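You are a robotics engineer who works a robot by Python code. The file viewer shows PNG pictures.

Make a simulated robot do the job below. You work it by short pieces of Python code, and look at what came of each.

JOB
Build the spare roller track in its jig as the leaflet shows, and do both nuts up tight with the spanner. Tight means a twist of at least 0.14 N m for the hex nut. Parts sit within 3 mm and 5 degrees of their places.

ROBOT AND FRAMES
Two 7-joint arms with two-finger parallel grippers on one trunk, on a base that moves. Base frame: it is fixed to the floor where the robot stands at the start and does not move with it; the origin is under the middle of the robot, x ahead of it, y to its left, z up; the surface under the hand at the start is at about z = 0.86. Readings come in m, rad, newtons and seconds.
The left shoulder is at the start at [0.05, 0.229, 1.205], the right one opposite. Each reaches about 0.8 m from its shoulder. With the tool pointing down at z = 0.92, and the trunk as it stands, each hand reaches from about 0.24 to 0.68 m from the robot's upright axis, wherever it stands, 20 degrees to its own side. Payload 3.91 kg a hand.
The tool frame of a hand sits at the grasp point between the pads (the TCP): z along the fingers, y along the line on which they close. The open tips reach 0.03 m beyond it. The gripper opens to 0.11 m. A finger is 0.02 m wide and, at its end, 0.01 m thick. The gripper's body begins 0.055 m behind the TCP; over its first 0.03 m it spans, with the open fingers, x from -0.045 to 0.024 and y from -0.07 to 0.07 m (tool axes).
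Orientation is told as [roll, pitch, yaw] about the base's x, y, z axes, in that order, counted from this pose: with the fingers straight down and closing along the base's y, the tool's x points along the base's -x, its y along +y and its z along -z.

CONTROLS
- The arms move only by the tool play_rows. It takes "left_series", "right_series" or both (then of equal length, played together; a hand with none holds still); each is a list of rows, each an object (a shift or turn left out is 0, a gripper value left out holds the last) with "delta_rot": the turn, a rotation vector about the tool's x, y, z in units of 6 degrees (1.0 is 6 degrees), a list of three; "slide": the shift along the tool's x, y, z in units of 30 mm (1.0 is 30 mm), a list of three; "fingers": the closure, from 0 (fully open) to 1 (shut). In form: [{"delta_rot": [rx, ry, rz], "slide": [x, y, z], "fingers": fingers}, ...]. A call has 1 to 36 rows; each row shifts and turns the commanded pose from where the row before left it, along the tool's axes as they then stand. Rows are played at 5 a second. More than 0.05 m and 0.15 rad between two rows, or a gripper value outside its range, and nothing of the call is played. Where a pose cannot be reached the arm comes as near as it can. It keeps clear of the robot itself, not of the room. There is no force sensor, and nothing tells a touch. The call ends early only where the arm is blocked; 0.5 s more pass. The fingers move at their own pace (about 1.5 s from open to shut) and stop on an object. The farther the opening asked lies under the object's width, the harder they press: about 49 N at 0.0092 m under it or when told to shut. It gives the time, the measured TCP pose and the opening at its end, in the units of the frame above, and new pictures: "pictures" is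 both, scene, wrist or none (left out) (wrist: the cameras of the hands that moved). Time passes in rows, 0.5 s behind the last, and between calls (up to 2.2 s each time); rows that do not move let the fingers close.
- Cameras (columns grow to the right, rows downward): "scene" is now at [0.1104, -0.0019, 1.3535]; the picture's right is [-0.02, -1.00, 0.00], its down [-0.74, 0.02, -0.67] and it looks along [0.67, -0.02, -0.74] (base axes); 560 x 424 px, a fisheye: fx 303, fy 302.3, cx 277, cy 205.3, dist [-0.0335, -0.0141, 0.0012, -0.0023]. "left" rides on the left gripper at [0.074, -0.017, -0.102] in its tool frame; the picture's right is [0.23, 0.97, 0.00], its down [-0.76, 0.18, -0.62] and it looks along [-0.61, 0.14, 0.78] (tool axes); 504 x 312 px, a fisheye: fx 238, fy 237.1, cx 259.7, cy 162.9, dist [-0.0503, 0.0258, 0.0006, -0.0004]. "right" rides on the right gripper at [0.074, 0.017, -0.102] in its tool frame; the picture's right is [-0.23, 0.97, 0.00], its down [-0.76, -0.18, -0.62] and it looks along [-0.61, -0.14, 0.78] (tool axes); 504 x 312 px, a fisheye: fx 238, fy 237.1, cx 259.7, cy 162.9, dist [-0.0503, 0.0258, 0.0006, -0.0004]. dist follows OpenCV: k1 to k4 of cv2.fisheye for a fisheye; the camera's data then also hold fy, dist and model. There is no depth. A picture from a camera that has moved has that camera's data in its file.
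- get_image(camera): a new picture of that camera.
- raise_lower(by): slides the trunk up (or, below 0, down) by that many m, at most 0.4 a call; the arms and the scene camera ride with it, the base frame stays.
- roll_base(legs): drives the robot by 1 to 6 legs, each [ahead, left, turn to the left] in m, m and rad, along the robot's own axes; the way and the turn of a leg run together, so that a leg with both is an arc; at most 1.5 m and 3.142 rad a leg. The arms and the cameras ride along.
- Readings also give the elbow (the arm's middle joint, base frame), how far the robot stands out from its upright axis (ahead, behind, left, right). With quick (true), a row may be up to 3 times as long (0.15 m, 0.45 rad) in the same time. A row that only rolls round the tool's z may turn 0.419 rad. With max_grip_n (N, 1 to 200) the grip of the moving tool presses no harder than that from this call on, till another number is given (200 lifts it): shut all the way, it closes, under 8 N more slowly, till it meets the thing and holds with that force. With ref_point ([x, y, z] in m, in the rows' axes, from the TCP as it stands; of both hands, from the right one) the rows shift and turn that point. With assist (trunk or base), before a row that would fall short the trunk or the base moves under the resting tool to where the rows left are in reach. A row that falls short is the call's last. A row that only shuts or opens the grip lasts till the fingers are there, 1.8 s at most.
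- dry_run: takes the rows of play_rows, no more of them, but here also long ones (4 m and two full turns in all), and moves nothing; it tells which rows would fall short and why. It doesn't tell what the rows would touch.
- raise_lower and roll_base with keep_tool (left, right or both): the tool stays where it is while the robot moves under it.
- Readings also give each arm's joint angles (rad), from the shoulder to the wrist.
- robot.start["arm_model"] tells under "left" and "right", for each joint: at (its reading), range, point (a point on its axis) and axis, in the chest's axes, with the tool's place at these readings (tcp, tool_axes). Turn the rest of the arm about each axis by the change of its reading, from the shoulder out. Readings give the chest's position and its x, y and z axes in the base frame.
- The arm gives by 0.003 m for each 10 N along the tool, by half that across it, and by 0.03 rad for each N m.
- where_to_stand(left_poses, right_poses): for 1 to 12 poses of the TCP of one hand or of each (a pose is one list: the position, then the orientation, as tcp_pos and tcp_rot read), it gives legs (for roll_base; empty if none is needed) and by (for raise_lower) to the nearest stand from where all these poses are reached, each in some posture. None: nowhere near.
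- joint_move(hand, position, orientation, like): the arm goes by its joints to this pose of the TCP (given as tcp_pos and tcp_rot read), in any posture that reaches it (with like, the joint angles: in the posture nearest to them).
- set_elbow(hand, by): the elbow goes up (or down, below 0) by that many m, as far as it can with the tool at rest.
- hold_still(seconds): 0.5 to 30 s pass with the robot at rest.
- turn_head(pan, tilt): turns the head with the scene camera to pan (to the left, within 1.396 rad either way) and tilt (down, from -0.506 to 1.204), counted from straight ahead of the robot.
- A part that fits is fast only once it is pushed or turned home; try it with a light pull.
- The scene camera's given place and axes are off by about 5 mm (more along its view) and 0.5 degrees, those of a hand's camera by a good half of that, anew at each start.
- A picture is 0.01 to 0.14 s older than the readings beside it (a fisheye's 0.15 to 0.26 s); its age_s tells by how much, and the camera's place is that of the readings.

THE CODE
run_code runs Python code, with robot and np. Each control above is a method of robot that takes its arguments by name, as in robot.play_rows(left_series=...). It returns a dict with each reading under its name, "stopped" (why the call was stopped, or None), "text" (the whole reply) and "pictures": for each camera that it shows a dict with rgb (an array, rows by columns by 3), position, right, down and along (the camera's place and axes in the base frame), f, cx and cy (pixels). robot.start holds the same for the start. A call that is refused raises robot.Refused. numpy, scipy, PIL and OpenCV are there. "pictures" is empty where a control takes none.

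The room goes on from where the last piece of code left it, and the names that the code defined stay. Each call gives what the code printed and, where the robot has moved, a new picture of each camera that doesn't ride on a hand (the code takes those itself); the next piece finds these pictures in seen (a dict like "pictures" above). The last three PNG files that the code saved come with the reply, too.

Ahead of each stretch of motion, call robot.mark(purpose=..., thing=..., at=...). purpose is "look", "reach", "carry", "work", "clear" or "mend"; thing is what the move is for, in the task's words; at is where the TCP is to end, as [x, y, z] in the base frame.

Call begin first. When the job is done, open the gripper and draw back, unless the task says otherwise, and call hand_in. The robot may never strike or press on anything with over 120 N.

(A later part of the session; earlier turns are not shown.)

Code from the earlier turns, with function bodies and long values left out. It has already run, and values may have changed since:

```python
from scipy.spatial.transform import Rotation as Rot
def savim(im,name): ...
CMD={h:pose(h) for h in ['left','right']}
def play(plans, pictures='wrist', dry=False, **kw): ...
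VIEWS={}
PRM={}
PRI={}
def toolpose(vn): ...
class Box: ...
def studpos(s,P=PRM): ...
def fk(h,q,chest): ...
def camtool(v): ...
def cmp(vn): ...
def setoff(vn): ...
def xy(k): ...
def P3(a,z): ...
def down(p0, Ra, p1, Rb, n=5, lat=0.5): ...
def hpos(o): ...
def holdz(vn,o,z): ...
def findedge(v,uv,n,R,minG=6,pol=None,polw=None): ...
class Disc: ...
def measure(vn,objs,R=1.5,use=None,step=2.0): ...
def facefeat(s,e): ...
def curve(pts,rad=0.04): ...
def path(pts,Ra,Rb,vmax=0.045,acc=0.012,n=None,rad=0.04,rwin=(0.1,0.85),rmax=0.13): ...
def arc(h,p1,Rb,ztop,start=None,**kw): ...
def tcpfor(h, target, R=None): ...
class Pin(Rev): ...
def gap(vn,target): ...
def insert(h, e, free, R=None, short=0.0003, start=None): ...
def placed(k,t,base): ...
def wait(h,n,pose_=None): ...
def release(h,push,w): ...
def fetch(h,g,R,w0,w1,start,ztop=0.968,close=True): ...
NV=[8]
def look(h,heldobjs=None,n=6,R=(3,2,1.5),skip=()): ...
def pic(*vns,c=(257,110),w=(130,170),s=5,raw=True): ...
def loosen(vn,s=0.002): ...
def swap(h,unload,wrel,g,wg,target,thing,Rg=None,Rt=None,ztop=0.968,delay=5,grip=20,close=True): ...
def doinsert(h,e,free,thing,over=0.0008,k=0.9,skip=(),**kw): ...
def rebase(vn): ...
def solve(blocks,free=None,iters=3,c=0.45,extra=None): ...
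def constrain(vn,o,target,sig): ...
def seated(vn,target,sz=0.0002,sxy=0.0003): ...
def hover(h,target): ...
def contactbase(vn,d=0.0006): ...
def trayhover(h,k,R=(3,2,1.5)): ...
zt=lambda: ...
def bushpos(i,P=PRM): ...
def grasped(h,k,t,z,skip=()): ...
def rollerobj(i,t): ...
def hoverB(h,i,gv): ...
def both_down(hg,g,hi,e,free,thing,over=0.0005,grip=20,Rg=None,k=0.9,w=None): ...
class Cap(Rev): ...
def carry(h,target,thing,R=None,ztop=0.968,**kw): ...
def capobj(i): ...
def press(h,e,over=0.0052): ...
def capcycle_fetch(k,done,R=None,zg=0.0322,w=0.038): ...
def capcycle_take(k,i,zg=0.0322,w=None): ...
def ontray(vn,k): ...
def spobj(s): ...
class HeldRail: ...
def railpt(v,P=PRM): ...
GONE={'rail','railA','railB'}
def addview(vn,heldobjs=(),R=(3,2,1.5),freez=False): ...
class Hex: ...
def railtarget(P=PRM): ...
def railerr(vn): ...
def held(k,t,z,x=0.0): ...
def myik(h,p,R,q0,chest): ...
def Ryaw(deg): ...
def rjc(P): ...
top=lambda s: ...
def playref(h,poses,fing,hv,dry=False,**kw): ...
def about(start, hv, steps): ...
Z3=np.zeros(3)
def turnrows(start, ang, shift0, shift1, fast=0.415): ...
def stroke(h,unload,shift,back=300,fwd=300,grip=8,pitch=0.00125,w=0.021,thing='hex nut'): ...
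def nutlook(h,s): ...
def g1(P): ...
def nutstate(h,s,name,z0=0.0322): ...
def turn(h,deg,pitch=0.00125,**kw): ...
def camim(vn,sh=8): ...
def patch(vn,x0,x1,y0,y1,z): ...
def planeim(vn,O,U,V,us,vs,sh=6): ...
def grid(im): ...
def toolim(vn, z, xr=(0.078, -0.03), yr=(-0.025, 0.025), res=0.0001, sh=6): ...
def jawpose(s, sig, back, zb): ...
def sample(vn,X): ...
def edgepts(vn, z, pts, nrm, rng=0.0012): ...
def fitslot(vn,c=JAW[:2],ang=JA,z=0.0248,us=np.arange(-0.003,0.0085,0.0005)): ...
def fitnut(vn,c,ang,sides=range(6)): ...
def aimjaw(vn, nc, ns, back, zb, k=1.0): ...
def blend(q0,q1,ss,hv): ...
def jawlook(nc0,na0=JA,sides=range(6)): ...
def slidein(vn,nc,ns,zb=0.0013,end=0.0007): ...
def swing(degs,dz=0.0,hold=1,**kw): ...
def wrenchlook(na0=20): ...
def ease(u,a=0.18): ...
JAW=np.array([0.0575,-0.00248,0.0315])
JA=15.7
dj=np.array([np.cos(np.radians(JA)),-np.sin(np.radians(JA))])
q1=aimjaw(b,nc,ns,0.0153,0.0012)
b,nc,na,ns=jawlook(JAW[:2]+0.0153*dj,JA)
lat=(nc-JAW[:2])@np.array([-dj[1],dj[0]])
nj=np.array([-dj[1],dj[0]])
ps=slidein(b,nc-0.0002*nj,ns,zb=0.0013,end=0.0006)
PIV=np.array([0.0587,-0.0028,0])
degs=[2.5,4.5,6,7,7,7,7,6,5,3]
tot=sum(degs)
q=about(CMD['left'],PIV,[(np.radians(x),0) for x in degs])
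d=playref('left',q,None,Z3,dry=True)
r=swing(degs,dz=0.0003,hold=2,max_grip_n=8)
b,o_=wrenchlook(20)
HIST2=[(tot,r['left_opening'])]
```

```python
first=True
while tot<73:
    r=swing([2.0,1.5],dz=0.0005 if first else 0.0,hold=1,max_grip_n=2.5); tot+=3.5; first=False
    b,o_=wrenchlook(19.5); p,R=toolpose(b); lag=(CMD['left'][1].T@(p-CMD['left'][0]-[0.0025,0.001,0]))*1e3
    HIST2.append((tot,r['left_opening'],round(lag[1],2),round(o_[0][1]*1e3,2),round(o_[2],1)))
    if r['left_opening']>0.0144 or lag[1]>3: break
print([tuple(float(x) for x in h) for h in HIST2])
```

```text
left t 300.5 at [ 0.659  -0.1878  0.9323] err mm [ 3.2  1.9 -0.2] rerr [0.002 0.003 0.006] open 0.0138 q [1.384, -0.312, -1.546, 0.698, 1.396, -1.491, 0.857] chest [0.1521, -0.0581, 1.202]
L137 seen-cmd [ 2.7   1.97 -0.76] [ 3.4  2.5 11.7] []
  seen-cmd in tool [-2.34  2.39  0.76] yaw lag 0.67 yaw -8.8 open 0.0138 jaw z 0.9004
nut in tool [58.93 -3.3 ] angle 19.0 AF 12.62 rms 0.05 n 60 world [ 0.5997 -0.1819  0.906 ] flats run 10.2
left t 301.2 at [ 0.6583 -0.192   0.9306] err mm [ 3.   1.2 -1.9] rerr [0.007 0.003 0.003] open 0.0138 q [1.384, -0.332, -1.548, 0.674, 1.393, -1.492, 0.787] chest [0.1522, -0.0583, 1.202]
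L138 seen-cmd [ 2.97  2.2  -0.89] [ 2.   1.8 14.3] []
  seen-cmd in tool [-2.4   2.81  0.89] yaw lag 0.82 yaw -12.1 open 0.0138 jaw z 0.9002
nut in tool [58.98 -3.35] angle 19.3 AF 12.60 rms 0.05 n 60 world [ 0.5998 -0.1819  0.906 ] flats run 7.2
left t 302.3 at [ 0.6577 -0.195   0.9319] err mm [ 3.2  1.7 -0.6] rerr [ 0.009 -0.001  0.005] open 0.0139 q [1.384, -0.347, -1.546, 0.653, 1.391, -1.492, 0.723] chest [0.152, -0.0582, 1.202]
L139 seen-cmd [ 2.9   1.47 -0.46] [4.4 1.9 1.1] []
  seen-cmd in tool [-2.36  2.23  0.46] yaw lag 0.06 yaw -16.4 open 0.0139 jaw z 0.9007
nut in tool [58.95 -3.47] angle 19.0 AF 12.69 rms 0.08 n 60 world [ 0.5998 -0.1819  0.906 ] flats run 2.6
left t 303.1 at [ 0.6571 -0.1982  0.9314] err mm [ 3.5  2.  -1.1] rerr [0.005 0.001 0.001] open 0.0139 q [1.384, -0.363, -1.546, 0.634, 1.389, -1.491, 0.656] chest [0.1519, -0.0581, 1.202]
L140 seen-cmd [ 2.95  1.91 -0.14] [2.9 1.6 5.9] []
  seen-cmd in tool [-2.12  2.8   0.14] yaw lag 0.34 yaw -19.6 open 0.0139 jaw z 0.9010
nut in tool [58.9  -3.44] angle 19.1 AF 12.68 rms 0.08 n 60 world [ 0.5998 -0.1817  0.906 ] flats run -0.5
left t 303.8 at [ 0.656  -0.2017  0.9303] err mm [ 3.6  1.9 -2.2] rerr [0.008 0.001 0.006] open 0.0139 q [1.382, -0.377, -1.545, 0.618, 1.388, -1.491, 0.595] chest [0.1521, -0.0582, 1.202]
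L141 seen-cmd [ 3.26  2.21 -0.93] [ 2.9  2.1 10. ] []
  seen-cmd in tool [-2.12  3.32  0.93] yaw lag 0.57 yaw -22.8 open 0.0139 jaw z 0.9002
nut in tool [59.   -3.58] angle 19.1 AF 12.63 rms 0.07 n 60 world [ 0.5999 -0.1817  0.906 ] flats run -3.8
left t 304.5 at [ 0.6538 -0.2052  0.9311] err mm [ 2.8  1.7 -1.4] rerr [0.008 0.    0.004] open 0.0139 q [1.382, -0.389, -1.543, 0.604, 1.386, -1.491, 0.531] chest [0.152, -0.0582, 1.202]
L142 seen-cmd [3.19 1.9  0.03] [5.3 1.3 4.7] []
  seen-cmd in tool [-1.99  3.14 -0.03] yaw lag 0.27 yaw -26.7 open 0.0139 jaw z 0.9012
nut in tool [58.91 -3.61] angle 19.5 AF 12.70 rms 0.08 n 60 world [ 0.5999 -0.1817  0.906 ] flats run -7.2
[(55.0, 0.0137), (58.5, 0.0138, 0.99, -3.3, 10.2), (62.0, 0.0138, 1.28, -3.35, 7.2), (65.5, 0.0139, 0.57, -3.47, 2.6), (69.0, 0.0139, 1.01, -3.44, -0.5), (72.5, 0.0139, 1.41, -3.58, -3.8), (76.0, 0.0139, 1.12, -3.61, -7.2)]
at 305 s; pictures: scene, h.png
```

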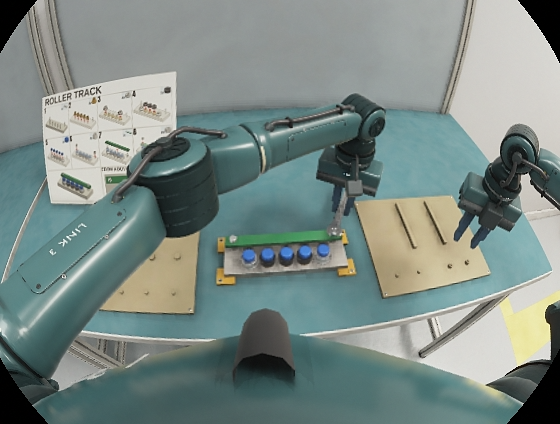

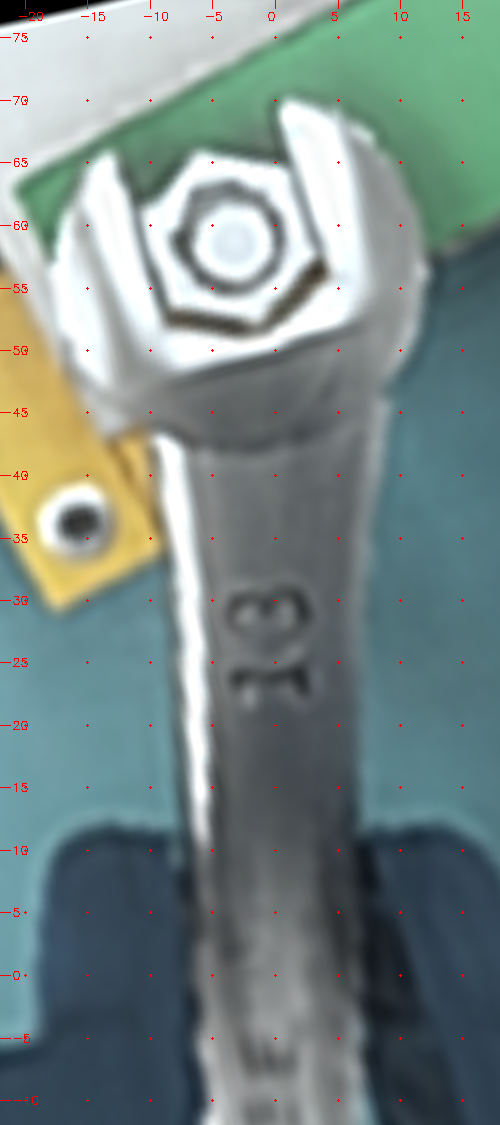

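```python
for i in range(104,NV[0]):
    vn='L%d'%i; v=VIEWS[vn]; cp,ca=v['chest']; ca=np.array(ca); pc,Rc=v['cmd']; p,R=toolpose(vn)
    rv=Rot.from_matrix(ca.T).as_rotvec()*1e3
    pf,Rf=fk('left',v['q'],v['chest']); pk,Rk=camtool(v)
    f=lambda x:np.array2string(x*1e3,precision=1,suppress_small=True,floatmode='fixed')
    print(vn,'yaw %6.1f'%np.degrees(np.arctan2(-Rc[1,0],-Rc[0,0])),'chest',f(cp-[0.15,-0.06,1.2]),rv.round(1),'seen',f((p-pc)[:2]),'read',f((v['tcp'][0]-pc)[:2]),'fk',f((pf-pc)[:2]),'cam',f((pk-pc)[:2]),'open',v['open'])
```

```text
L104 yaw  -14.0 chest [2.0 1.0 1.2] [0.  0.1 0.9] seen [-0.9  0.3] read [-0.6  0.9] fk [-0.0  1.2] cam [-1.8  0.3] open 0.0135
L105 yaw   -8.5 chest [2.0 1.0 1.2] [0.  0.1 0.9] seen [-0.4  0.6] read [-0.2  1.3] fk [1.2 2.5] cam [0.5 0.3] open 0.0135
L106 yaw   -8.2 chest [1.0 0.3 2.4] [0.1 0.2 0.9] seen [0.1 1.0] read [1.2 2.2] fk [0.1 2.0] cam [0.5 1.0] open 0.0135
L107 yaw   -8.2 chest [1.0 0.3 2.4] [0.1 0.2 0.9] seen [0.1 1.1] read [1.2 2.2] fk [0.1 2.0] cam [0.5 1.0] open 0.0135
L108 yaw  -19.2 chest [1.1 0.4 2.4] [-0.   0.3  0.9] seen [0.2 1.0] read [0.7 1.9] fk [0.2 1.1] cam [0.8 1.7] open 0.0139
L109 yaw  -22.2 chest [1.0 0.4 2.4] [0.  0.2 0.9] seen [0.5 1.6] read [1.0 1.4] fk [-0.3  0.7] cam [ 1.6 -0.1] open 0.0139
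L110 yaw  -25.2 chest [1.1 0.5 2.4] [-0.1  0.3  1. ] seen [0.7 2.0] read [1.5 1.4] fk [0.6 2.3] cam [1.0 2.1] open 0.0139
L111 yaw  -28.2 chest [1.0 0.5 2.4] [-0.1  0.2  1. ] seen [0.9 1.8] read [2.0 0.7] fk [0.2 0.9] cam [1.1 1.1] open 0.0139
L112 yaw  -31.2 chest [1.1 0.5 2.4] [-0.1  0.3  1. ] seen [0.9 1.6] read [0.5 0.8] fk [0.0 0.7] cam [1.2 0.1] open 0.0138
L113 yaw  -34.2 chest [0.9 0.5 2.4] [-0.2  0.1  0.9] seen [0.3 0.9] read [0.1 2.4] fk [-0.3  0.8] cam [-0.8  1.2] open 0.0138
L114 yaw  -37.2 chest [0.9 0.3 2.4] [0.  0.1 0.9] seen [0.6 1.4] read [1.0 2.1] fk [0.5 2.0] cam [1.0 1.4] open 0.0139
L115 yaw  -40.2 chest [0.9 0.2 2.4] [0.1 0.1 0.9] seen [1.3 2.3] read [1.2 3.5] fk [0.6 2.5] cam [1.4 2.8] open 0.014
L116 yaw  -43.2 chest [0.9 0.5 2.4] [-0.1  0.1  1. ] seen [1.4 2.1] read [0.9 2.1] fk [0.9 1.4] cam [1.0 2.4] open 0.014
L117 yaw  -46.2 chest [1.0 0.6 2.4] [-0.2  0.1  0.9] seen [0.9 1.3] read [1.1 1.0] fk [0.3 1.3] cam [0.2 1.1] open 0.0139
L118 yaw  -49.2 chest [1.1 0.3 2.4] [0.  0.3 0.8] seen [1.0 1.2] read [2.4 0.8] fk [1.0 1.7] cam [0.7 1.3] open 0.0139
L119 yaw  -52.2 chest [ 0.7  1.1 -0.2] [-0.   0.4  0.9] seen [0.4 0.8] read [1.1 1.0] fk [-0.8  2.1] cam [-0.2  1.3] open 0.0139
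L120 yaw  -55.2 chest [ 0.5  0.9 -0.1] [0.2 0.2 0.8] seen [1.0 1.2] read [0.4 0.1] fk [-0.6  2.3] cam [0.8 2.3] open 0.0139
L121 yaw  -58.2 chest [ 0.3  1.0 -0.1] [0. 0. 1.] seen [1.5 1.5] read [0.9 1.6] fk [-0.2  1.9] cam [0.6 1.2] open 0.014
L122 yaw  -61.2 chest [ 0.6  1.1 -0.1] [-0.   0.3  0.9] seen [1.9 1.5] read [2.1 2.0] fk [-0.2  2.3] cam [0.8 0.9] open 0.014
L123 yaw  -64.2 chest [ 0.5  1.2 -0.1] [-0.2  0.2  0.9] seen [1.3 1.1] read [2.0 0.8] fk [0.0 2.2] cam [1.2 0.3] open 0.014
L124 yaw  -67.2 chest [ 0.6  1.2 -0.1] [-0.2  0.2  0.9] seen [1.6 1.1] read [2.9 1.7] fk [1.6 2.1] cam [0.1 1.3] open 0.0141
L125 yaw  -70.2 chest [ 0.4  1.4 -0.1] [-0.4  0.1  1. ] seen [2.0 1.1] read [ 1.3 -0.2] fk [0.6 1.9] cam [0.8 0.5] open 0.0141
L126 yaw  -73.2 chest [ 0.5  1.2 -0.1] [-0.2  0.2  0.9] seen [3.5 1.2] read [2.4 1.6] fk [1.4 2.2] cam [2.7 1.6] open 0.0145
L127 yaw  -75.2 chest [0.4 1.2 0.0] [-0.2  0.   0.9] seen [2.8 1.0] read [2.9 0.3] fk [0.5 1.6] cam [2.5 0.9] open 0.0147
L128 yaw  -77.2 chest [ 0.5  1.0 -0.1] [0.  0.2 0.9] seen [2.3 0.5] read [3.3 0.8] fk [0.9 2.0] cam [2.3 0.8] open 0.0147
L129 yaw  -79.2 chest [0.5 1.0 0.0] [0.  0.2 0.9] seen [2.3 0.4] read [1.7 1.0] fk [1.4 2.0] cam [1.4 0.8] open 0.0147
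L130 yaw  -79.2 chest [ 0.5  1.1 -0.1] [0.  0.2 0.9] seen [1.7 0.4] read [1.6 1.0] fk [1.1 2.1] cam [1.3 0.8] open 0.0143
L131 yaw  -74.0 chest [ 1.6 -0.1 -0.7] [ 0.1 -0.2  0.9] seen [1.9 0.3] read [2.1 0.1] fk [2.7 0.9] cam [2.1 0.5] open 0.0136
L132 yaw   60.5 chest [ 1.8 -1.1  3.4] [0.  0.  0.9] seen [ 2.2 -0.5] read [2.8 0.4] fk [ 3.4 -0.6] cam [2.3 1.2] open 0.0136
L133 yaw   49.2 chest [2.1 1.5 2.0] [0.  0.1 0.9] seen [1.8 0.8] read [3.2 1.4] fk [3.2 2.9] cam [3.1 1.6] open 0.0136
L134 yaw   49.1 chest [2.1 1.8 2.0] [-0.2  0.1  1. ] seen [2.5 0.5] read [3.2 2.0] fk [4.0 2.6] cam [2.5 1.5] open 0.0136
L135 yaw   49.1 chest [2.2 1.8 2.0] [-0.2  0.1  1. ] seen [2.8 1.8] read [2.8 1.5] fk [4.6 3.8] cam [3.2 3.6] open 0.0136
L136 yaw   -5.9 chest [2.1 1.6 2.0] [-0.1  0.1  1. ] seen [2.9 1.0] read [4.8 0.9] fk [3.3 2.6] cam [4.2 1.3] open 0.0137
L137 yaw   -9.4 chest [2.1 1.9 2.0] [-0.4 -0.   1. ] seen [2.7 2.0] read [3.2 1.9] fk [4.0 3.7] cam [2.4 2.4] open 0.0138
L138 yaw  -12.9 chest [2.2 1.7 2.0] [-0.2  0.1  0.9] seen [3.0 2.2] read [3.0 1.2] fk [3.5 3.0] cam [3.3 2.2] open 0.0138
L139 yaw  -16.4 chest [2.0 1.8 2.0] [-0.3  0.   0.9] seen [2.9 1.5] read [3.2 1.7] fk [3.9 3.5] cam [2.4 1.4] open 0.0139
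L140 yaw  -19.9 chest [1.9 1.9 2.0] [-0.4 -0.1  1. ] seen [3.0 1.9] read [3.5 2.0] fk [3.8 3.2] cam [3.5 2.5] open 0.0139
L141 yaw  -23.4 chest [2.1 1.8 2.0] [-0.3  0.   1. ] seen [3.3 2.2] read [3.6 1.9] fk [3.3 3.0] cam [3.6 3.0] open 0.0139
L142 yaw  -26.9 chest [2.0 1.8 2.0] [-0.3  0.   1. ] seen [3.2 1.9] read [2.8 1.7] fk [3.6 3.3] cam [3.3 2.2] open 0.0139
at 305 s; pictures: none, as the robot has not moved
```

```python
PRM['nutRJ_a']=np.radians(-7.2+90); PRI['nutRJ_a']=(PRM['nutRJ_a'],0.02); GONE.discard('nutRJ')
pc,Rc=CMD['left']
ps=about(CMD['left'],PIV,[(np.radians(-2),0),(np.radians(-1.8),0)])
ps=[(p_+Rc[:,1]*(-0.0006)*k,R_) for (p_,R_),k in zip(ps,[0.6,1])]
q0=(ps[-1][0]+[0,0,0.0025],ps[-1][1]); ps+=[q0]
RP=Ryaw(-87.7); tP=np.array([0.506,0.207,zt()+0.0315+0.010])-np.array([0.002,0.0005,0.0003])
c=ps+arc('left',tP,RP,0.968,start=q0,rad=0.018,rwin=(0.2,0.85)); c+=[c[-1]]*2
for q in c: print(q[0].round(3),'ring',(q[0]+q[1]@[-0.094,0,0.032]).round(3),'jaw',(q[0]+q[1]@JAW).round(4))
d=play({'left':(c,None)},dry=True)
```

```text
[ 0.652 -0.205  0.932] ring [ 0.737 -0.245  0.9  ] jaw [ 0.5985 -0.1834  0.901 ]
[ 0.652 -0.204  0.932] ring [ 0.739 -0.241  0.9  ] jaw [ 0.5984 -0.1835  0.901 ]
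[ 0.652 -0.204  0.935] ring [ 0.739 -0.241  0.903] jaw [ 0.5984 -0.1835  0.9035]
[ 0.652 -0.204  0.942] ring [ 0.739 -0.241  0.91 ] jaw [ 0.5984 -0.1835  0.9108]
[ 0.652 -0.202  0.96 ] ring [ 0.738 -0.239  0.928] jaw [ 0.5977 -0.1817  0.9283]
[ 0.643 -0.178  0.968] ring [ 0.729 -0.215  0.936] jaw [ 0.5892 -0.158   0.9365]
[ 0.63  -0.142  0.968] ring [ 0.715 -0.182  0.936] jaw [ 0.5768 -0.1197  0.9365]
[ 0.617 -0.105  0.968] ring [ 0.698 -0.152  0.936] jaw [ 0.5654 -0.0788  0.9365]
[ 0.603 -0.068  0.968] ring [ 0.68  -0.122  0.936] jaw [ 0.5548 -0.037   0.9365]
[ 0.59  -0.031  0.968] ring [ 0.66  -0.094  0.936] jaw [0.5453 0.0051 0.9365]
[0.577 0.006 0.968] ring [ 0.639 -0.065  0.936] jaw [0.5368 0.0472 0.9365]
[0.563 0.043 0.968] ring [ 0.616 -0.035  0.936] jaw [0.529  0.0888 0.9365]
[0.55  0.079 0.968] ring [ 0.592 -0.005  0.936] jaw [0.5218 0.1296 0.9365]
[0.537 0.116 0.968] ring [0.569 0.028 0.936] jaw [0.5147 0.1695 0.9365]
[0.523 0.153 0.968] ring [0.545 0.062 0.936] jaw [0.5074 0.2085 0.9365]
[0.51  0.189 0.968] ring [0.523 0.096 0.936] jaw [0.4997 0.2459 0.9365]
[0.504 0.206 0.949] ring [0.51  0.113 0.917] jaw [0.4977 0.2637 0.9178]
[0.504 0.206 0.928] ring [0.508 0.113 0.896] jaw [0.4992 0.2639 0.8961]
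[0.504 0.206 0.914] ring [0.508 0.113 0.882] jaw [0.4992 0.2639 0.8827]
[0.504 0.206 0.909] ring [0.508 0.113 0.877] jaw [0.4992 0.2639 0.8777]
[0.504 0.206 0.909] ring [0.508 0.113 0.877] jaw [0.4992 0.2639 0.8777]
[0.504 0.206 0.909] ring [0.508 0.113 0.877] jaw [0.4992 0.2639 0.8777]
every row is in reach
at 305 s; pictures: scene
```

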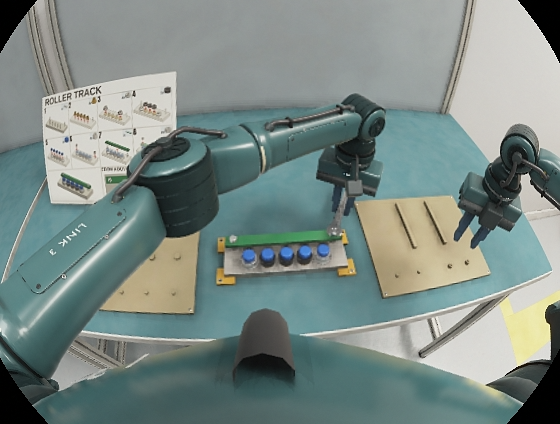

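```python
q=about(CMD['left'],PIV,[(np.radians(2),0)]*6); d=playref('left',q,None,Z3,dry=True)
if 'every row' in d['text']:
    robot.mark(purpose='work',thing='right nut, with the spanner',at=q[-1][0].tolist())
    while tot<87:
        r=swing([2.0,2.0],hold=1,max_grip_n=2.5); tot+=4
        b,o_=wrenchlook(19.5); p,R=toolpose(b); lag=(CMD['left'][1].T@(p-CMD['left'][0]-[0.0025,0.001,0]))*1e3
        HIST2.append((tot,r['left_opening'],round(lag[1],2),round(o_[0][1]*1e3,2),round(o_[2],1)))
        if r['left_opening']>0.0144 or lag[1]>3 or r['stopped']: break
print([tuple(float(x) for x in h) for h in HIST2])
```

```text
left hand would fall short: row 6 (row 6: joint 2 at its end (1 is at the shoulder); short by 0.004 m and 0.035 rad; the last pose is in reach with the trunk moved by -0.05 m; with assist the robot looks for a place from which the rows are in reach)
[(55.0, 0.0137), (58.5, 0.0138, 0.99, -3.3, 10.2), (62.0, 0.0138, 1.28, -3.35, 7.2), (65.5, 0.0139, 0.57, -3.47, 2.6), (69.0, 0.0139, 1.01, -3.44, -0.5), (72.5, 0.0139, 1.41, -3.58, -3.8), (76.0, 0.0139, 1.12, -3.61, -7.2)]
at 305 s; pictures: scene
```

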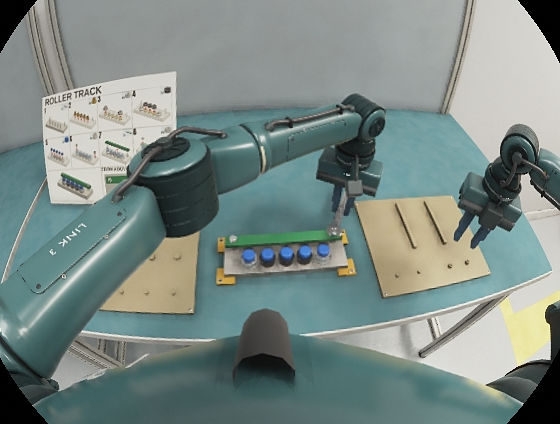

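```python
def reengage(s,sig,off,backoff=3.8,yshift=-0.0006,n=9,zb=0.002,back=0.0172):
    pc,Rc=CMD['left']
    ps=about(CMD['left'],PIV,[(np.radians(-backoff*0.53),0),(np.radians(-backoff*0.47),0)])
    ps=[(p_+Rc[:,1]*yshift*k,R_) for (p_,R_),k in zip(ps,[0.6,1])]
    p0,Ra=ps[-1]; ps+=[(p0+[0,0,0.003],Ra),(p0+[0,0,0.009],Ra)]
    t,Rt=jawpose(s,sig,back,zb); t=t-off
    J0=p0+Ra@JAW; J1=t+Rt@JAW; rv=Rot.from_matrix(Ra.T@Rt).as_rotvec()
    for i in range(1,n+1):
        s_=ease(i/n,0.22); R=Ra@Rot.from_rotvec(rv*s_).as_matrix()
        d=R@np.array([-dj[0],-dj[1],0]); d1=Rt@np.array([-dj[0],-dj[1],0]); C=J0+(J1-d1*back-J0)*s_
        J=C+d*back*ease((i/n-0.15)/0.75,0.3); J[2]=(J0[2]+0.012) if i<n-1 else J1[2]+(0.009 if i==n-1 else 0.005)
        ps.append((J-R@JAW,R))
    return ps+[(t+[0,0,0.001],Rt),(t,Rt),(t,Rt),(t,Rt)]
c=reengage(-1,52.8,np.array([0.0025,0.001,0.0003]))
for q in c: print(q[0].round(3),'jaw',((q[0]+q[1]@JAW+[0.0025,0.001,0]-P3(studpos(-1)[:2],0.8998))*1e3).round(1))
d=play({'left':(c,None)},dry=True); assert 'every row' in d['text']
robot.mark(purpose='work',thing='right nut, spanner to the next flat',at=c[-1][0].tolist())
r=play({'left':(c,None)},pictures=None,max_grip_n=30)
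b,nc,na,ns=jawlook(JAW[:2]+0.0172*dj,JA)
```

```text
[ 0.652 -0.205  0.932] jaw [ 1.  -0.6  1.2]
[ 0.652 -0.204  0.932] jaw [ 0.9 -0.8  1.2]
[ 0.652 -0.204  0.935] jaw [ 0.9 -0.8  4.2]
[ 0.652 -0.204  0.941] jaw [ 0.9 -0.8 10.2]
[ 0.653 -0.202  0.944] jaw [ 0.8 -0.7 13.2]
[ 0.655 -0.195  0.944] jaw [ 1.1 -0.6 13.2]
[ 0.658 -0.186  0.944] jaw [ 3.  -0.1 13.2]
[ 0.661 -0.176  0.944] jaw [ 6.1  1.5 13.2]
[ 0.662 -0.165  0.944] jaw [ 8.9  4.  13.2]
[ 0.662 -0.153  0.944] jaw [11.   7.5 13.2]
[ 0.659 -0.142  0.944] jaw [11.7 11.1 13.2]
[ 0.654 -0.135  0.942] jaw [10.9 13.3 10.7]
[ 0.652 -0.132  0.938] jaw [10.4 13.7  6.7]
[ 0.652 -0.132  0.934] jaw [10.4 13.7  2.7]
[ 0.652 -0.132  0.933] jaw [10.4 13.7  1.7]
[ 0.652 -0.132  0.933] jaw [10.4 13.7  1.7]
[ 0.652 -0.132  0.933] jaw [10.4 13.7  1.7]
every row is in reach
left t 308.0 at [ 0.6551 -0.1322  0.9324] rot [-0.002 -0.002  0.645] err mm [ 2.8  0.2 -0.6] rerr [-0.    -0.003 -0.003] open 0.0135 q [1.389, -0.072, -1.564, 1.031, 1.403, -1.496, 1.754]
L143 seen-cmd [ 2.9   0.22 -0.21] [-2.9 -0.8 -4. ] []
L143 read [ 2.8   0.22 -0.6 ] [-0.4 -2.8 -2.5]
L143 camd [2.43 0.62 0.37] [ 0.1  0.7 -2.4]
L143 fk [ 3.71  2.75 -2.3 ] [ 1.8 -1.  -1.5]
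L143 seen [ 2.9   0.22 -0.21] [-2.9 -0.8 -4. ]
slot centre [57.27 -1.94] angle 16.9 width 13.47 sides [-1.9  1.5]
nut in tool [73.95 -6.51] angle 15.5 AF 12.68 rms 0.05 n 60 world [ 0.6    -0.1819  0.906 ] flats run 52.4
ahead 16.93 lateral 0.58 jaw underside z 0.9014
at 308 s; pictures: scene, h.png
```

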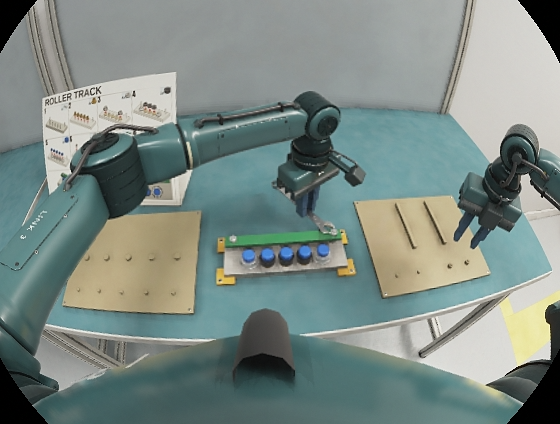

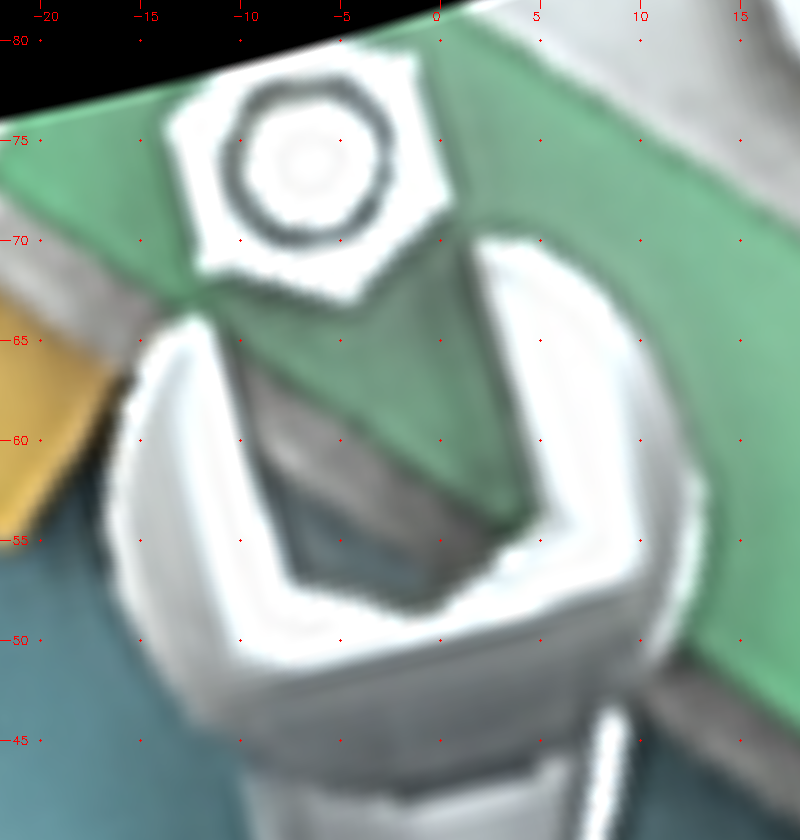

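```python
JAW=np.array([0.0578,-0.00212,0.0317]); JA=15.5; dj=np.array([np.cos(np.radians(JA)),-np.sin(np.radians(JA))]); nj=np.array([-dj[1],dj[0]])
ps=slidein(b,nc,ns,zb=0.0012,end=0.0003)
robot.mark(purpose='work',thing='right nut, with the spanner',at=ps[-1][0].tolist())
r=play({'left':(ps,None)},pictures=None)
b,o_=wrenchlook(15.5)
savim(toolim(b,0.0265,xr=(0.082,0.040),yr=(-0.022,0.018),res=0.00005),'g.png')
base=toolpose(b)[0]-CMD['left'][0]; print(base*1e3)
HIST3=[]; tot=0
if o_ is not None and o_[0][0]<0.0598 and abs(o_[1]-15.5)<3:
    PIV=np.array([o_[0][0]-0.0002,o_[0][1],0])
    q=about(CMD['left'],PIV,[(np.radians(6),0)]*10); robot.mark(purpose='work',thing='right nut, with the spanner',at=q[-1][0].tolist())
    while tot<58:
        st=[3,3,3] if tot==0 else [2.6,2.6]
        r=swing(st,hold=1,max_grip_n=4); tot+=sum(st)
        b,o_=wrenchlook(19.5); p,R=toolpose(b); lag=(CMD['left'][1].T@(p-CMD['left'][0]-base))*1e3
        HIST3.append((tot,r['left_opening'],round(lag[1],2),round(o_[0][1]*1e3,2),round(o_[2],1)))
        if r['left_opening']>0.0143 or lag[1]>2.5 or r['stopped']: break
print([tuple(round(float(x),4) for x in h) for h in HIST3])
```

```text
jaw shift [-10.11 -12.95  -0.16] turn 0.0
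left t 309.7 at [ 0.6472 -0.1434  0.9326] rot [ 0.004 -0.003  0.646] err mm [ 5.   2.  -0.2] rerr [ 0.005  0.    -0.002] open 0.0135 q [1.388, -0.101, -1.562, 1.031, 1.396, -1.504, 1.785]
L144 seen-cmd [3.61 0.9  0.46] [ 2.7  0.2 -1.8] []
  seen-cmd in tool [-3.42 -1.46 -0.46] yaw lag -0.10 yaw 37.0 open 0.0135 jaw z 0.9015
nut in tool [59.32 -2.43] angle 16.2 AF 12.78 rms 0.05 n 60 world [ 0.5999 -0.182   0.906 ] flats run 53.2
[3.6065 0.9001 0.4569]
left t 310.8 at [ 0.652  -0.1509  0.9313] err mm [ 4.5  2.1 -1.5] rerr [0.009 0.003 0.006] open 0.0136 q [1.388, -0.141, -1.56, 0.963, 1.4, -1.506, 1.606] chest [0.152, -0.058, 1.2024]
L145 seen-cmd [2.93 1.77 0.4 ] [5.7 3.8 4.1] []
  seen-cmd in tool [-3.42  0.18 -0.4 ] yaw lag 0.24 yaw 28.3 open 0.0136 jaw z 0.9016
nut in tool [59.12 -3.32] angle 20.4 AF 12.77 rms 0.04 n 60 world [ 0.5999 -0.182   0.906 ] flats run 48.7
left t 311.6 at [ 0.6534 -0.1559  0.9332] err mm [3.4 1.8 0.4] rerr [0.012 0.006 0.006] open 0.0136 q [1.389, -0.169, -1.56, 0.915, 1.401, -1.51, 1.496] chest [0.1521, -0.058, 1.2023]
L146 seen-cmd [3.02 1.79 0.45] [8.8 5.2 6.8] []
  seen-cmd in tool [-3.48  0.48 -0.45] yaw lag 0.39 yaw 23.3 open 0.0136 jaw z 0.9016
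nut in tool [59.11 -3.26] angle 20.4 AF 12.73 rms 0.05 n 60 world [ 0.5999 -0.1821  0.906 ] flats run 43.7
left t 312.5 at [ 0.656  -0.1596  0.9323] err mm [ 3.9  3.1 -0.5] rerr [ 0.012 -0.005  0.009] open 0.0136 q [1.389, -0.187, -1.56, 0.894, 1.396, -1.501, 1.403] chest [0.1511, -0.0583, 1.2026]
L147 seen-cmd [2.77 2.   0.43] [ 7.6 -4.7  7.1] []
  seen-cmd in tool [-3.24  1.07 -0.43] yaw lag 0.41 yaw 18.1 open 0.0136 jaw z 0.9012
nut in tool [59.11 -3.33] angle 20.1 AF 12.70 rms 0.05 n 60 world [ 0.5998 -0.182   0.906 ] flats run 38.2
left t 313.2 at [ 0.6573 -0.1647  0.9327] err mm [ 3.6  3.1 -0.1] rerr [0.007 0.002 0.009] open 0.0137 q [1.389, -0.209, -1.557, 0.853, 1.4, -1.499, 1.293] chest [0.151, -0.0585, 1.2026]
L148 seen-cmd [2.85 3.02 0.45] [ 4.3  0.6 10.6] []
  seen-cmd in tool [-3.43  2.33 -0.45] yaw lag 0.61 yaw 13.1 open 0.0137 jaw z 0.9016
nut in tool [59.03 -3.67] angle 20.9 AF 12.67 rms 0.06 n 60 world [ 0.5999 -0.1816  0.906 ] flats run 34.0
left t 313.9 at [ 0.6581 -0.1698  0.9326] err mm [ 3.3  3.2 -0.2] rerr [ 0.008 -0.003  0.012] open 0.0137 q [1.389, -0.234, -1.557, 0.817, 1.398, -1.501, 1.194] chest [0.1512, -0.0585, 1.2025]
L149 seen-cmd [2.9  2.93 0.8 ] [ 6.7 -2.6  7.1] []
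  seen-cmd in tool [-3.25  2.54 -0.8 ] yaw lag 0.41 yaw 7.7 open 0.0137 jaw z 0.9017
nut in tool [58.99 -3.76] angle 21.4 AF 12.65 rms 0.05 n 60 world [ 0.5999 -0.1816  0.906 ] flats run 29.1
left t 314.8 at [ 0.6577 -0.1755  0.9324] err mm [ 2.2  2.9 -0.4] rerr [0.008 0.    0.01 ] open 0.0141 q [1.388, -0.262, -1.553, 0.773, 1.398, -1.497, 1.086] chest [0.1509, -0.0582, 1.2026]
L150 seen-cmd [ 3.21  2.5  -0.1 ] [5.8 1.2 8. ] []
  seen-cmd in tool [-3.3   2.38  0.1 ] yaw lag 0.46 yaw 2.6 open 0.0141 jaw z 0.9011
nut in tool [59.09 -3.54] angle 20.0 AF 12.64 rms 0.06 n 60 world [ 0.5998 -0.1819  0.906 ] flats run 22.5
left t 315.7 at [ 0.6585 -0.1798  0.9316] err mm [ 2.8  3.9 -1.2] rerr [ 0.014 -0.005  0.01 ] open 0.0141 q [1.388, -0.286, -1.555, 0.74, 1.393, -1.497, 0.99] chest [0.1512, -0.0583, 1.2026]
L151 seen-cmd [ 3.25  2.67 -0.46] [12.  -2.3  9.3] []
  seen-cmd in tool [-3.1   2.85  0.46] yaw lag 0.53 yaw -2.6 open 0.0141 jaw z 0.9006
nut in tool [59.03 -3.74] angle 20.3 AF 12.62 rms 0.06 n 60 world [ 0.5998 -0.1819  0.906 ] flats run 17.7
left t 316.4 at [ 0.6591 -0.1857  0.9322] err mm [ 3.7  3.4 -0.6] rerr [ 0.012 -0.002  0.014] open 0.0142 q [1.388, -0.311, -1.553, 0.707, 1.393, -1.496, 0.888] chest [0.1511, -0.0583, 1.2025]
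L152 seen-cmd [ 3.36  3.59 -0.03] [10.1 -3.2 18.7] []
  seen-cmd in tool [-2.8   4.04  0.03] yaw lag 1.07 yaw -7.2 open 0.0142 jaw z 0.9010
nut in tool [58.94 -3.86] angle 20.3 AF 12.66 rms 0.07 n 60 world [ 0.5998 -0.1817  0.906 ] flats run 13.1
[(9.0, 0.0136, 1.08, -3.32, 48.7), (14.2, 0.0136, 1.05, -3.26, 43.7), (19.4, 0.0136, 1.31, -3.33, 38.2), (24.6, 0.0137, 2.23, -3.67, 34.0), (29.8, 0.0137, 2.1, -3.76, 29.1), (35.0, 0.0141, 1.61, -3.54, 22.5), (40.2, 0.0141, 1.75, -3.74, 17.7), (45.4, 0.0142, 2.63, -3.86, 13.1)]
at 316 s; pictures: scene, g.png, h.png
```

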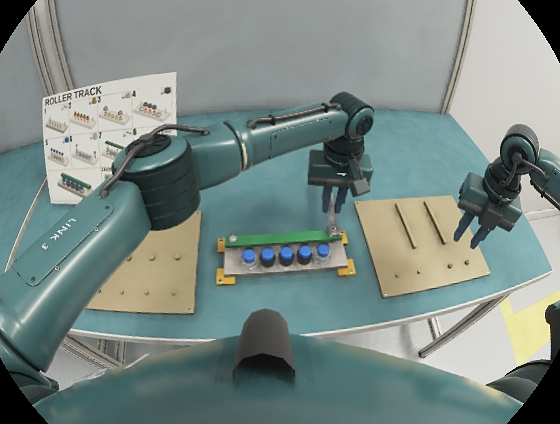

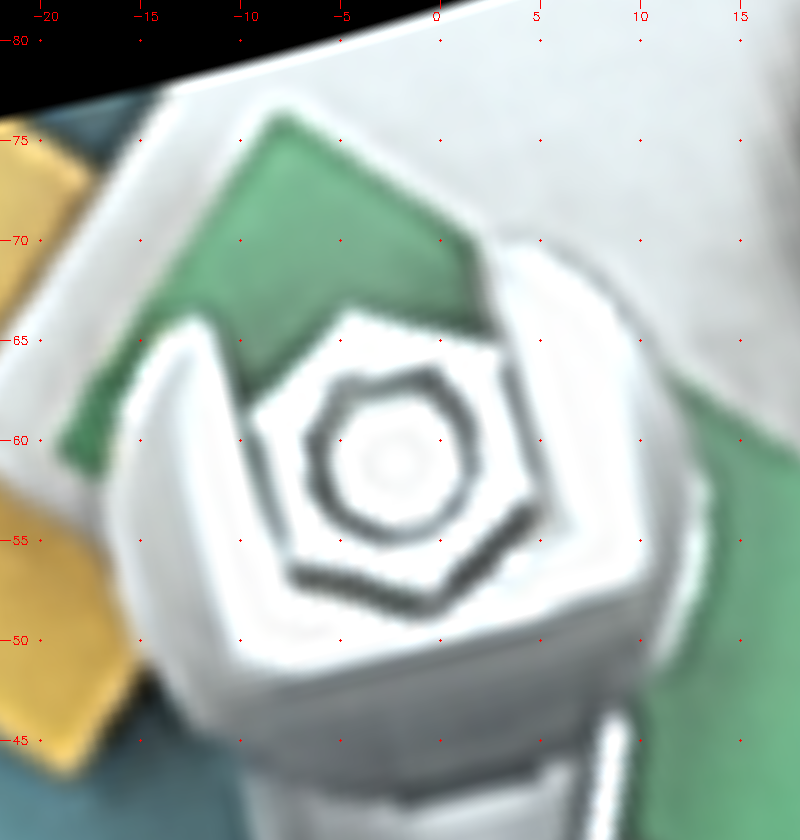

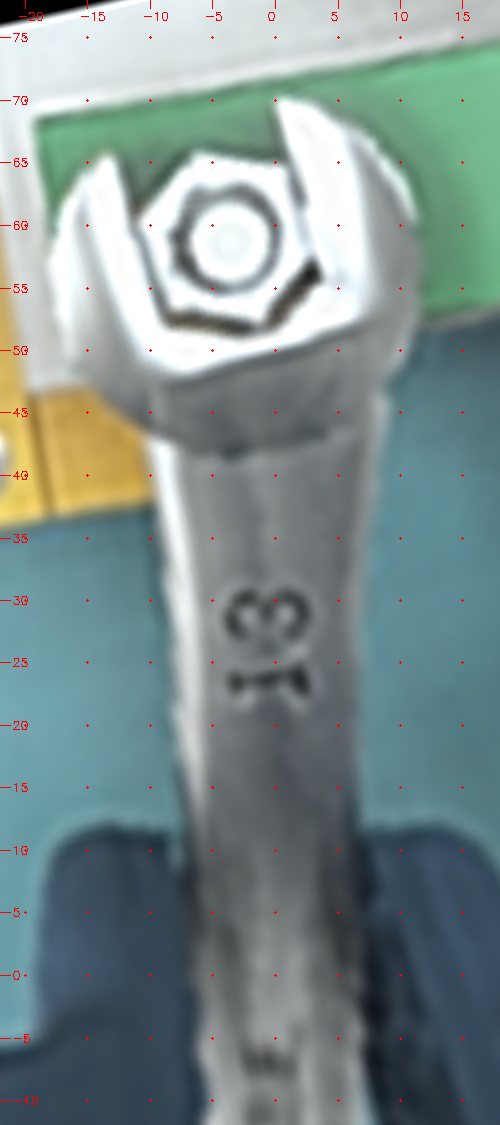

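```python
PRM['nutRJ_a']=np.radians(13.1+90); PRI['nutRJ_a']=(PRM['nutRJ_a'],0.02); GONE.add('nutLJ'); SIDE=1
pc,Rc=CMD['left']
ps=about(CMD['left'],PIV,[(np.radians(-2.8),0),(np.radians(-2.5),0)])
q0=(ps[-1][0]+[0,0,0.003],ps[-1][1]); ps+=[q0]
t,Rt=jawpose(1,0.7,0.0182,0.0025); t=t-np.array([0.0012,0.0006,0.0005])
c=ps+arc('left',t,Rt,0.957,start=q0,rad=0.012,rwin=(0.2,0.8)); c+=[c[-1]]*2
for q in c: print(q[0].round(3),'jaw',(q[0]+q[1]@JAW).round(4))
d=play({'left':(c,None)},dry=True); assert 'every row' in d['text']
robot.mark(purpose='carry',thing='spanner to the left nut',at=t.tolist())
r=play({'left':(c,None)},pictures=None,max_grip_n=30)
b=look('left',[]); p,R=toolpose(b); st=R.T@(P3(studpos(1)[:2],0.906)-p)
b,nc,na,ns=jawlook(st[:2],JA)
```

```text
[ 0.656 -0.186  0.933] jaw [ 0.5979 -0.1828  0.9011]
[ 0.656 -0.184  0.933] jaw [ 0.5978 -0.1827  0.9011]
[ 0.656 -0.184  0.936] jaw [ 0.5978 -0.1827  0.9041]
[ 0.656 -0.184  0.944] jaw [ 0.5978 -0.1827  0.912 ]
[ 0.656 -0.173  0.957] jaw [ 0.5983 -0.1723  0.9252]
[ 0.657 -0.143  0.957] jaw [ 0.5996 -0.1403  0.9253]
[ 0.659 -0.102  0.957] jaw [ 0.6016 -0.0965  0.9253]
[ 0.661 -0.061  0.957] jaw [ 0.6037 -0.0527  0.9253]
[ 0.662 -0.029  0.957] jaw [ 0.6055 -0.0181  0.9253]
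[ 0.663 -0.007  0.953] jaw [0.6068 0.0056 0.9211]
[ 0.663 -0.005  0.939] jaw [0.6069 0.0078 0.9072]
[ 0.663 -0.005  0.934] jaw [0.6069 0.0078 0.9018]
[ 0.663 -0.005  0.934] jaw [0.6069 0.0078 0.9018]
[ 0.663 -0.005  0.934] jaw [0.6069 0.0078 0.9018]
every row is in reach
left t 319.3 at [ 0.6662 -0.0034  0.9332] rot [ 0.005  0.005 -0.253] err mm [ 2.9  1.5 -0.3] rerr [0.006 0.004 0.005] open 0.0134 q [1.405, 0.302, -1.576, 1.339, 1.428, -1.487, 0.789]
L153 seen-cmd [2.96 0.39 0.68] [3.9 3.6 2.9] []
L154 seen-cmd [2.96 0.4  0.69] [3.9 3.6 2.9] []
L154 read [ 2.85  1.48 -0.3 ] [6.1 3.6 5.3]
L154 camd [3.79 1.14 0.69] [8.  2.5 4.2]
L154 fk [ 2.24  0.36 -0.05] [5.1 1.9 4.3]
L154 seen [2.96 0.4  0.69] [3.9 3.6 2.9]
slot centre [57.11 -2.5 ] angle 15.0 width 14.06 sides [ 0.1 -0.1]
nut in tool [77.45 -7.57] angle 15.6 AF 12.93 rms 0.08 n 51 world [0.5893 0.0079 0.906 ] flats run 1.0
ahead 20.40 lateral -0.00 jaw underside z 0.9027
at 319 s; pictures: scene, h.png
```

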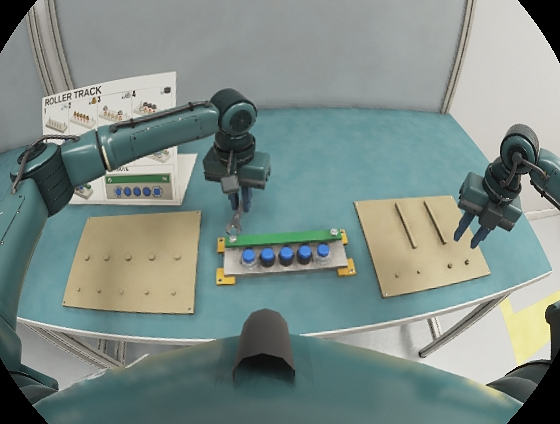

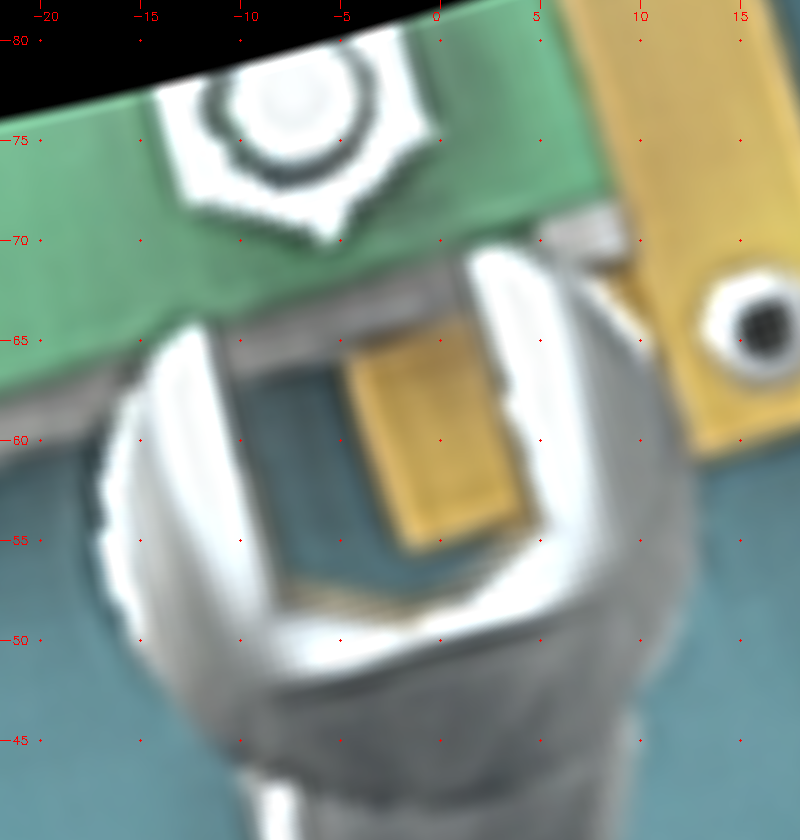

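```python
JAW=np.array([0.0577,-0.0024,0.0317]); JA=15.2; dj=np.array([np.cos(np.radians(JA)),-np.sin(np.radians(JA))]); nj=np.array([-dj[1],dj[0]])
q1=aimjaw(b,nc,ns,0.0005,0.0017); d_=np.array([np.cos(np.radians(ns)),np.sin(np.radians(ns)),0])
ps=[(q1[0]+d_*x+[0,0,z],q1[1]) for x,z in [(0.0178,0.0008),(0.015,0.0002),(0.0125,0),(0.008,0),(0.003,0),(0.0005,0),(0,0),(0,0)]]
robot.mark(purpose='carry',thing='spanner onto the left nut',at=ps[-1][0].tolist())
r=play({'left':(ps,None)},pictures=None)
b,o_=wrenchlook(15.5)
savim(toolim(b,0.0265,xr=(0.082,0.040),yr=(-0.022,0.018),res=0.00005),'g.png')
base=toolpose(b)[0]-CMD['left'][0]; print(base*1e3)
HIST4=[]; tot=0
if o_ is not None and o_[0][0]<0.060 and abs(o_[1]-15.5)<3:
    PIV=np.array([o_[0][0]-0.0002,o_[0][1],0])
    q=about(CMD['left'],PIV,[(np.radians(4.5),0)]*10); robot.mark(purpose='work',thing='left nut, with the spanner',at=q[-1][0].tolist())
    while tot<44:
        st=[2.5,4,5,5,4.5,3] if tot==0 else [2.6,2.6]
        r=swing(st,hold=1,max_grip_n=4); tot+=sum(st)
        b,o_=wrenchlook(19.5); p,R=toolpose(b); lag=(CMD['left'][1].T@(p-CMD['left'][0]-base))*1e3
        HIST4.append((tot,r['left_opening'],round(lag[1],2),round(o_[0][1]*1e3,2),round(o_[2],1)))
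        if r['left_opening']>0.0143 or lag[1]>2.5 or r['stopped']: break
print([tuple(round(float(x),4) for x in h) for h in HIST4])
```

```text
jaw shift [-19.91  -0.02  -1.24] turn 0.4
left t 321.0 at [ 0.6488 -0.0037  0.9313] rot [-0.001 -0.006 -0.246] err mm [ 5.3  0.8 -1. ] rerr [-0.002 -0.006  0.006] open 0.0134 q [1.395, 0.344, -1.574, 1.445, 1.41, -1.484, 0.862]
L155 seen-cmd [ 3.94  0.95 -0.03] [-6.1 -1.5  2.6] []
  seen-cmd in tool [-3.58  1.91  0.03] yaw lag 0.15 yaw -14.3 open 0.0134 jaw z 0.9004
nut in tool [59.16 -2.72] angle 15.9 AF 12.57 rms 0.05 n 60 world [0.5895 0.0082 0.906 ] flats run 1.6
[ 3.9447  0.9538 -0.0292]
left t 322.5 at [ 0.638  -0.0254  0.9328] err mm [4.4 1.6 0.5] rerr [ 0.006 -0.007  0.009] open 0.0142 q [1.419, 0.293, -1.607, 1.45, 1.428, -1.477, 0.506] chest [0.1522, -0.0601, 1.2006]
L156 seen-cmd [ 4.4   2.32 -0.11] [ 2.4 -0.2 12.9] []
  seen-cmd in tool [-2.01  4.55  0.11] yaw lag 0.74 yaw -37.7 open 0.0142 jaw z 0.9005
nut in tool [58.68 -3.8 ] angle 19.4 AF 12.67 rms 0.04 n 60 world [0.5893 0.0083 0.906 ] flats run -18.3
left t 323.2 at [ 0.6348 -0.0287  0.9323] err mm [4.5 2.5 0. ] rerr [ 0.001 -0.004  0.015] open 0.0142 q [1.417, 0.288, -1.607, 1.454, 1.429, -1.477, 0.428] chest [0.1521, -0.06, 1.2006]
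L157 seen-cmd [ 5.67  3.22 -0.75] [-0.6 -0.5 28.7] []
  seen-cmd in tool [-1.89  6.24  0.75] yaw lag 1.64 yaw -42.0 open 0.0142 jaw z 0.8998
nut in tool [58.71 -4.13] angle 19.3 AF 12.55 rms 0.05 n 60 world [0.5896 0.0082 0.906 ] flats run -22.7
[(24.0, 0.0142, 1.35, -3.8, -18.3), (29.2, 0.0142, 2.83, -4.13, -22.7)]
at 323 s; pictures: scene, g.png, h.png
```

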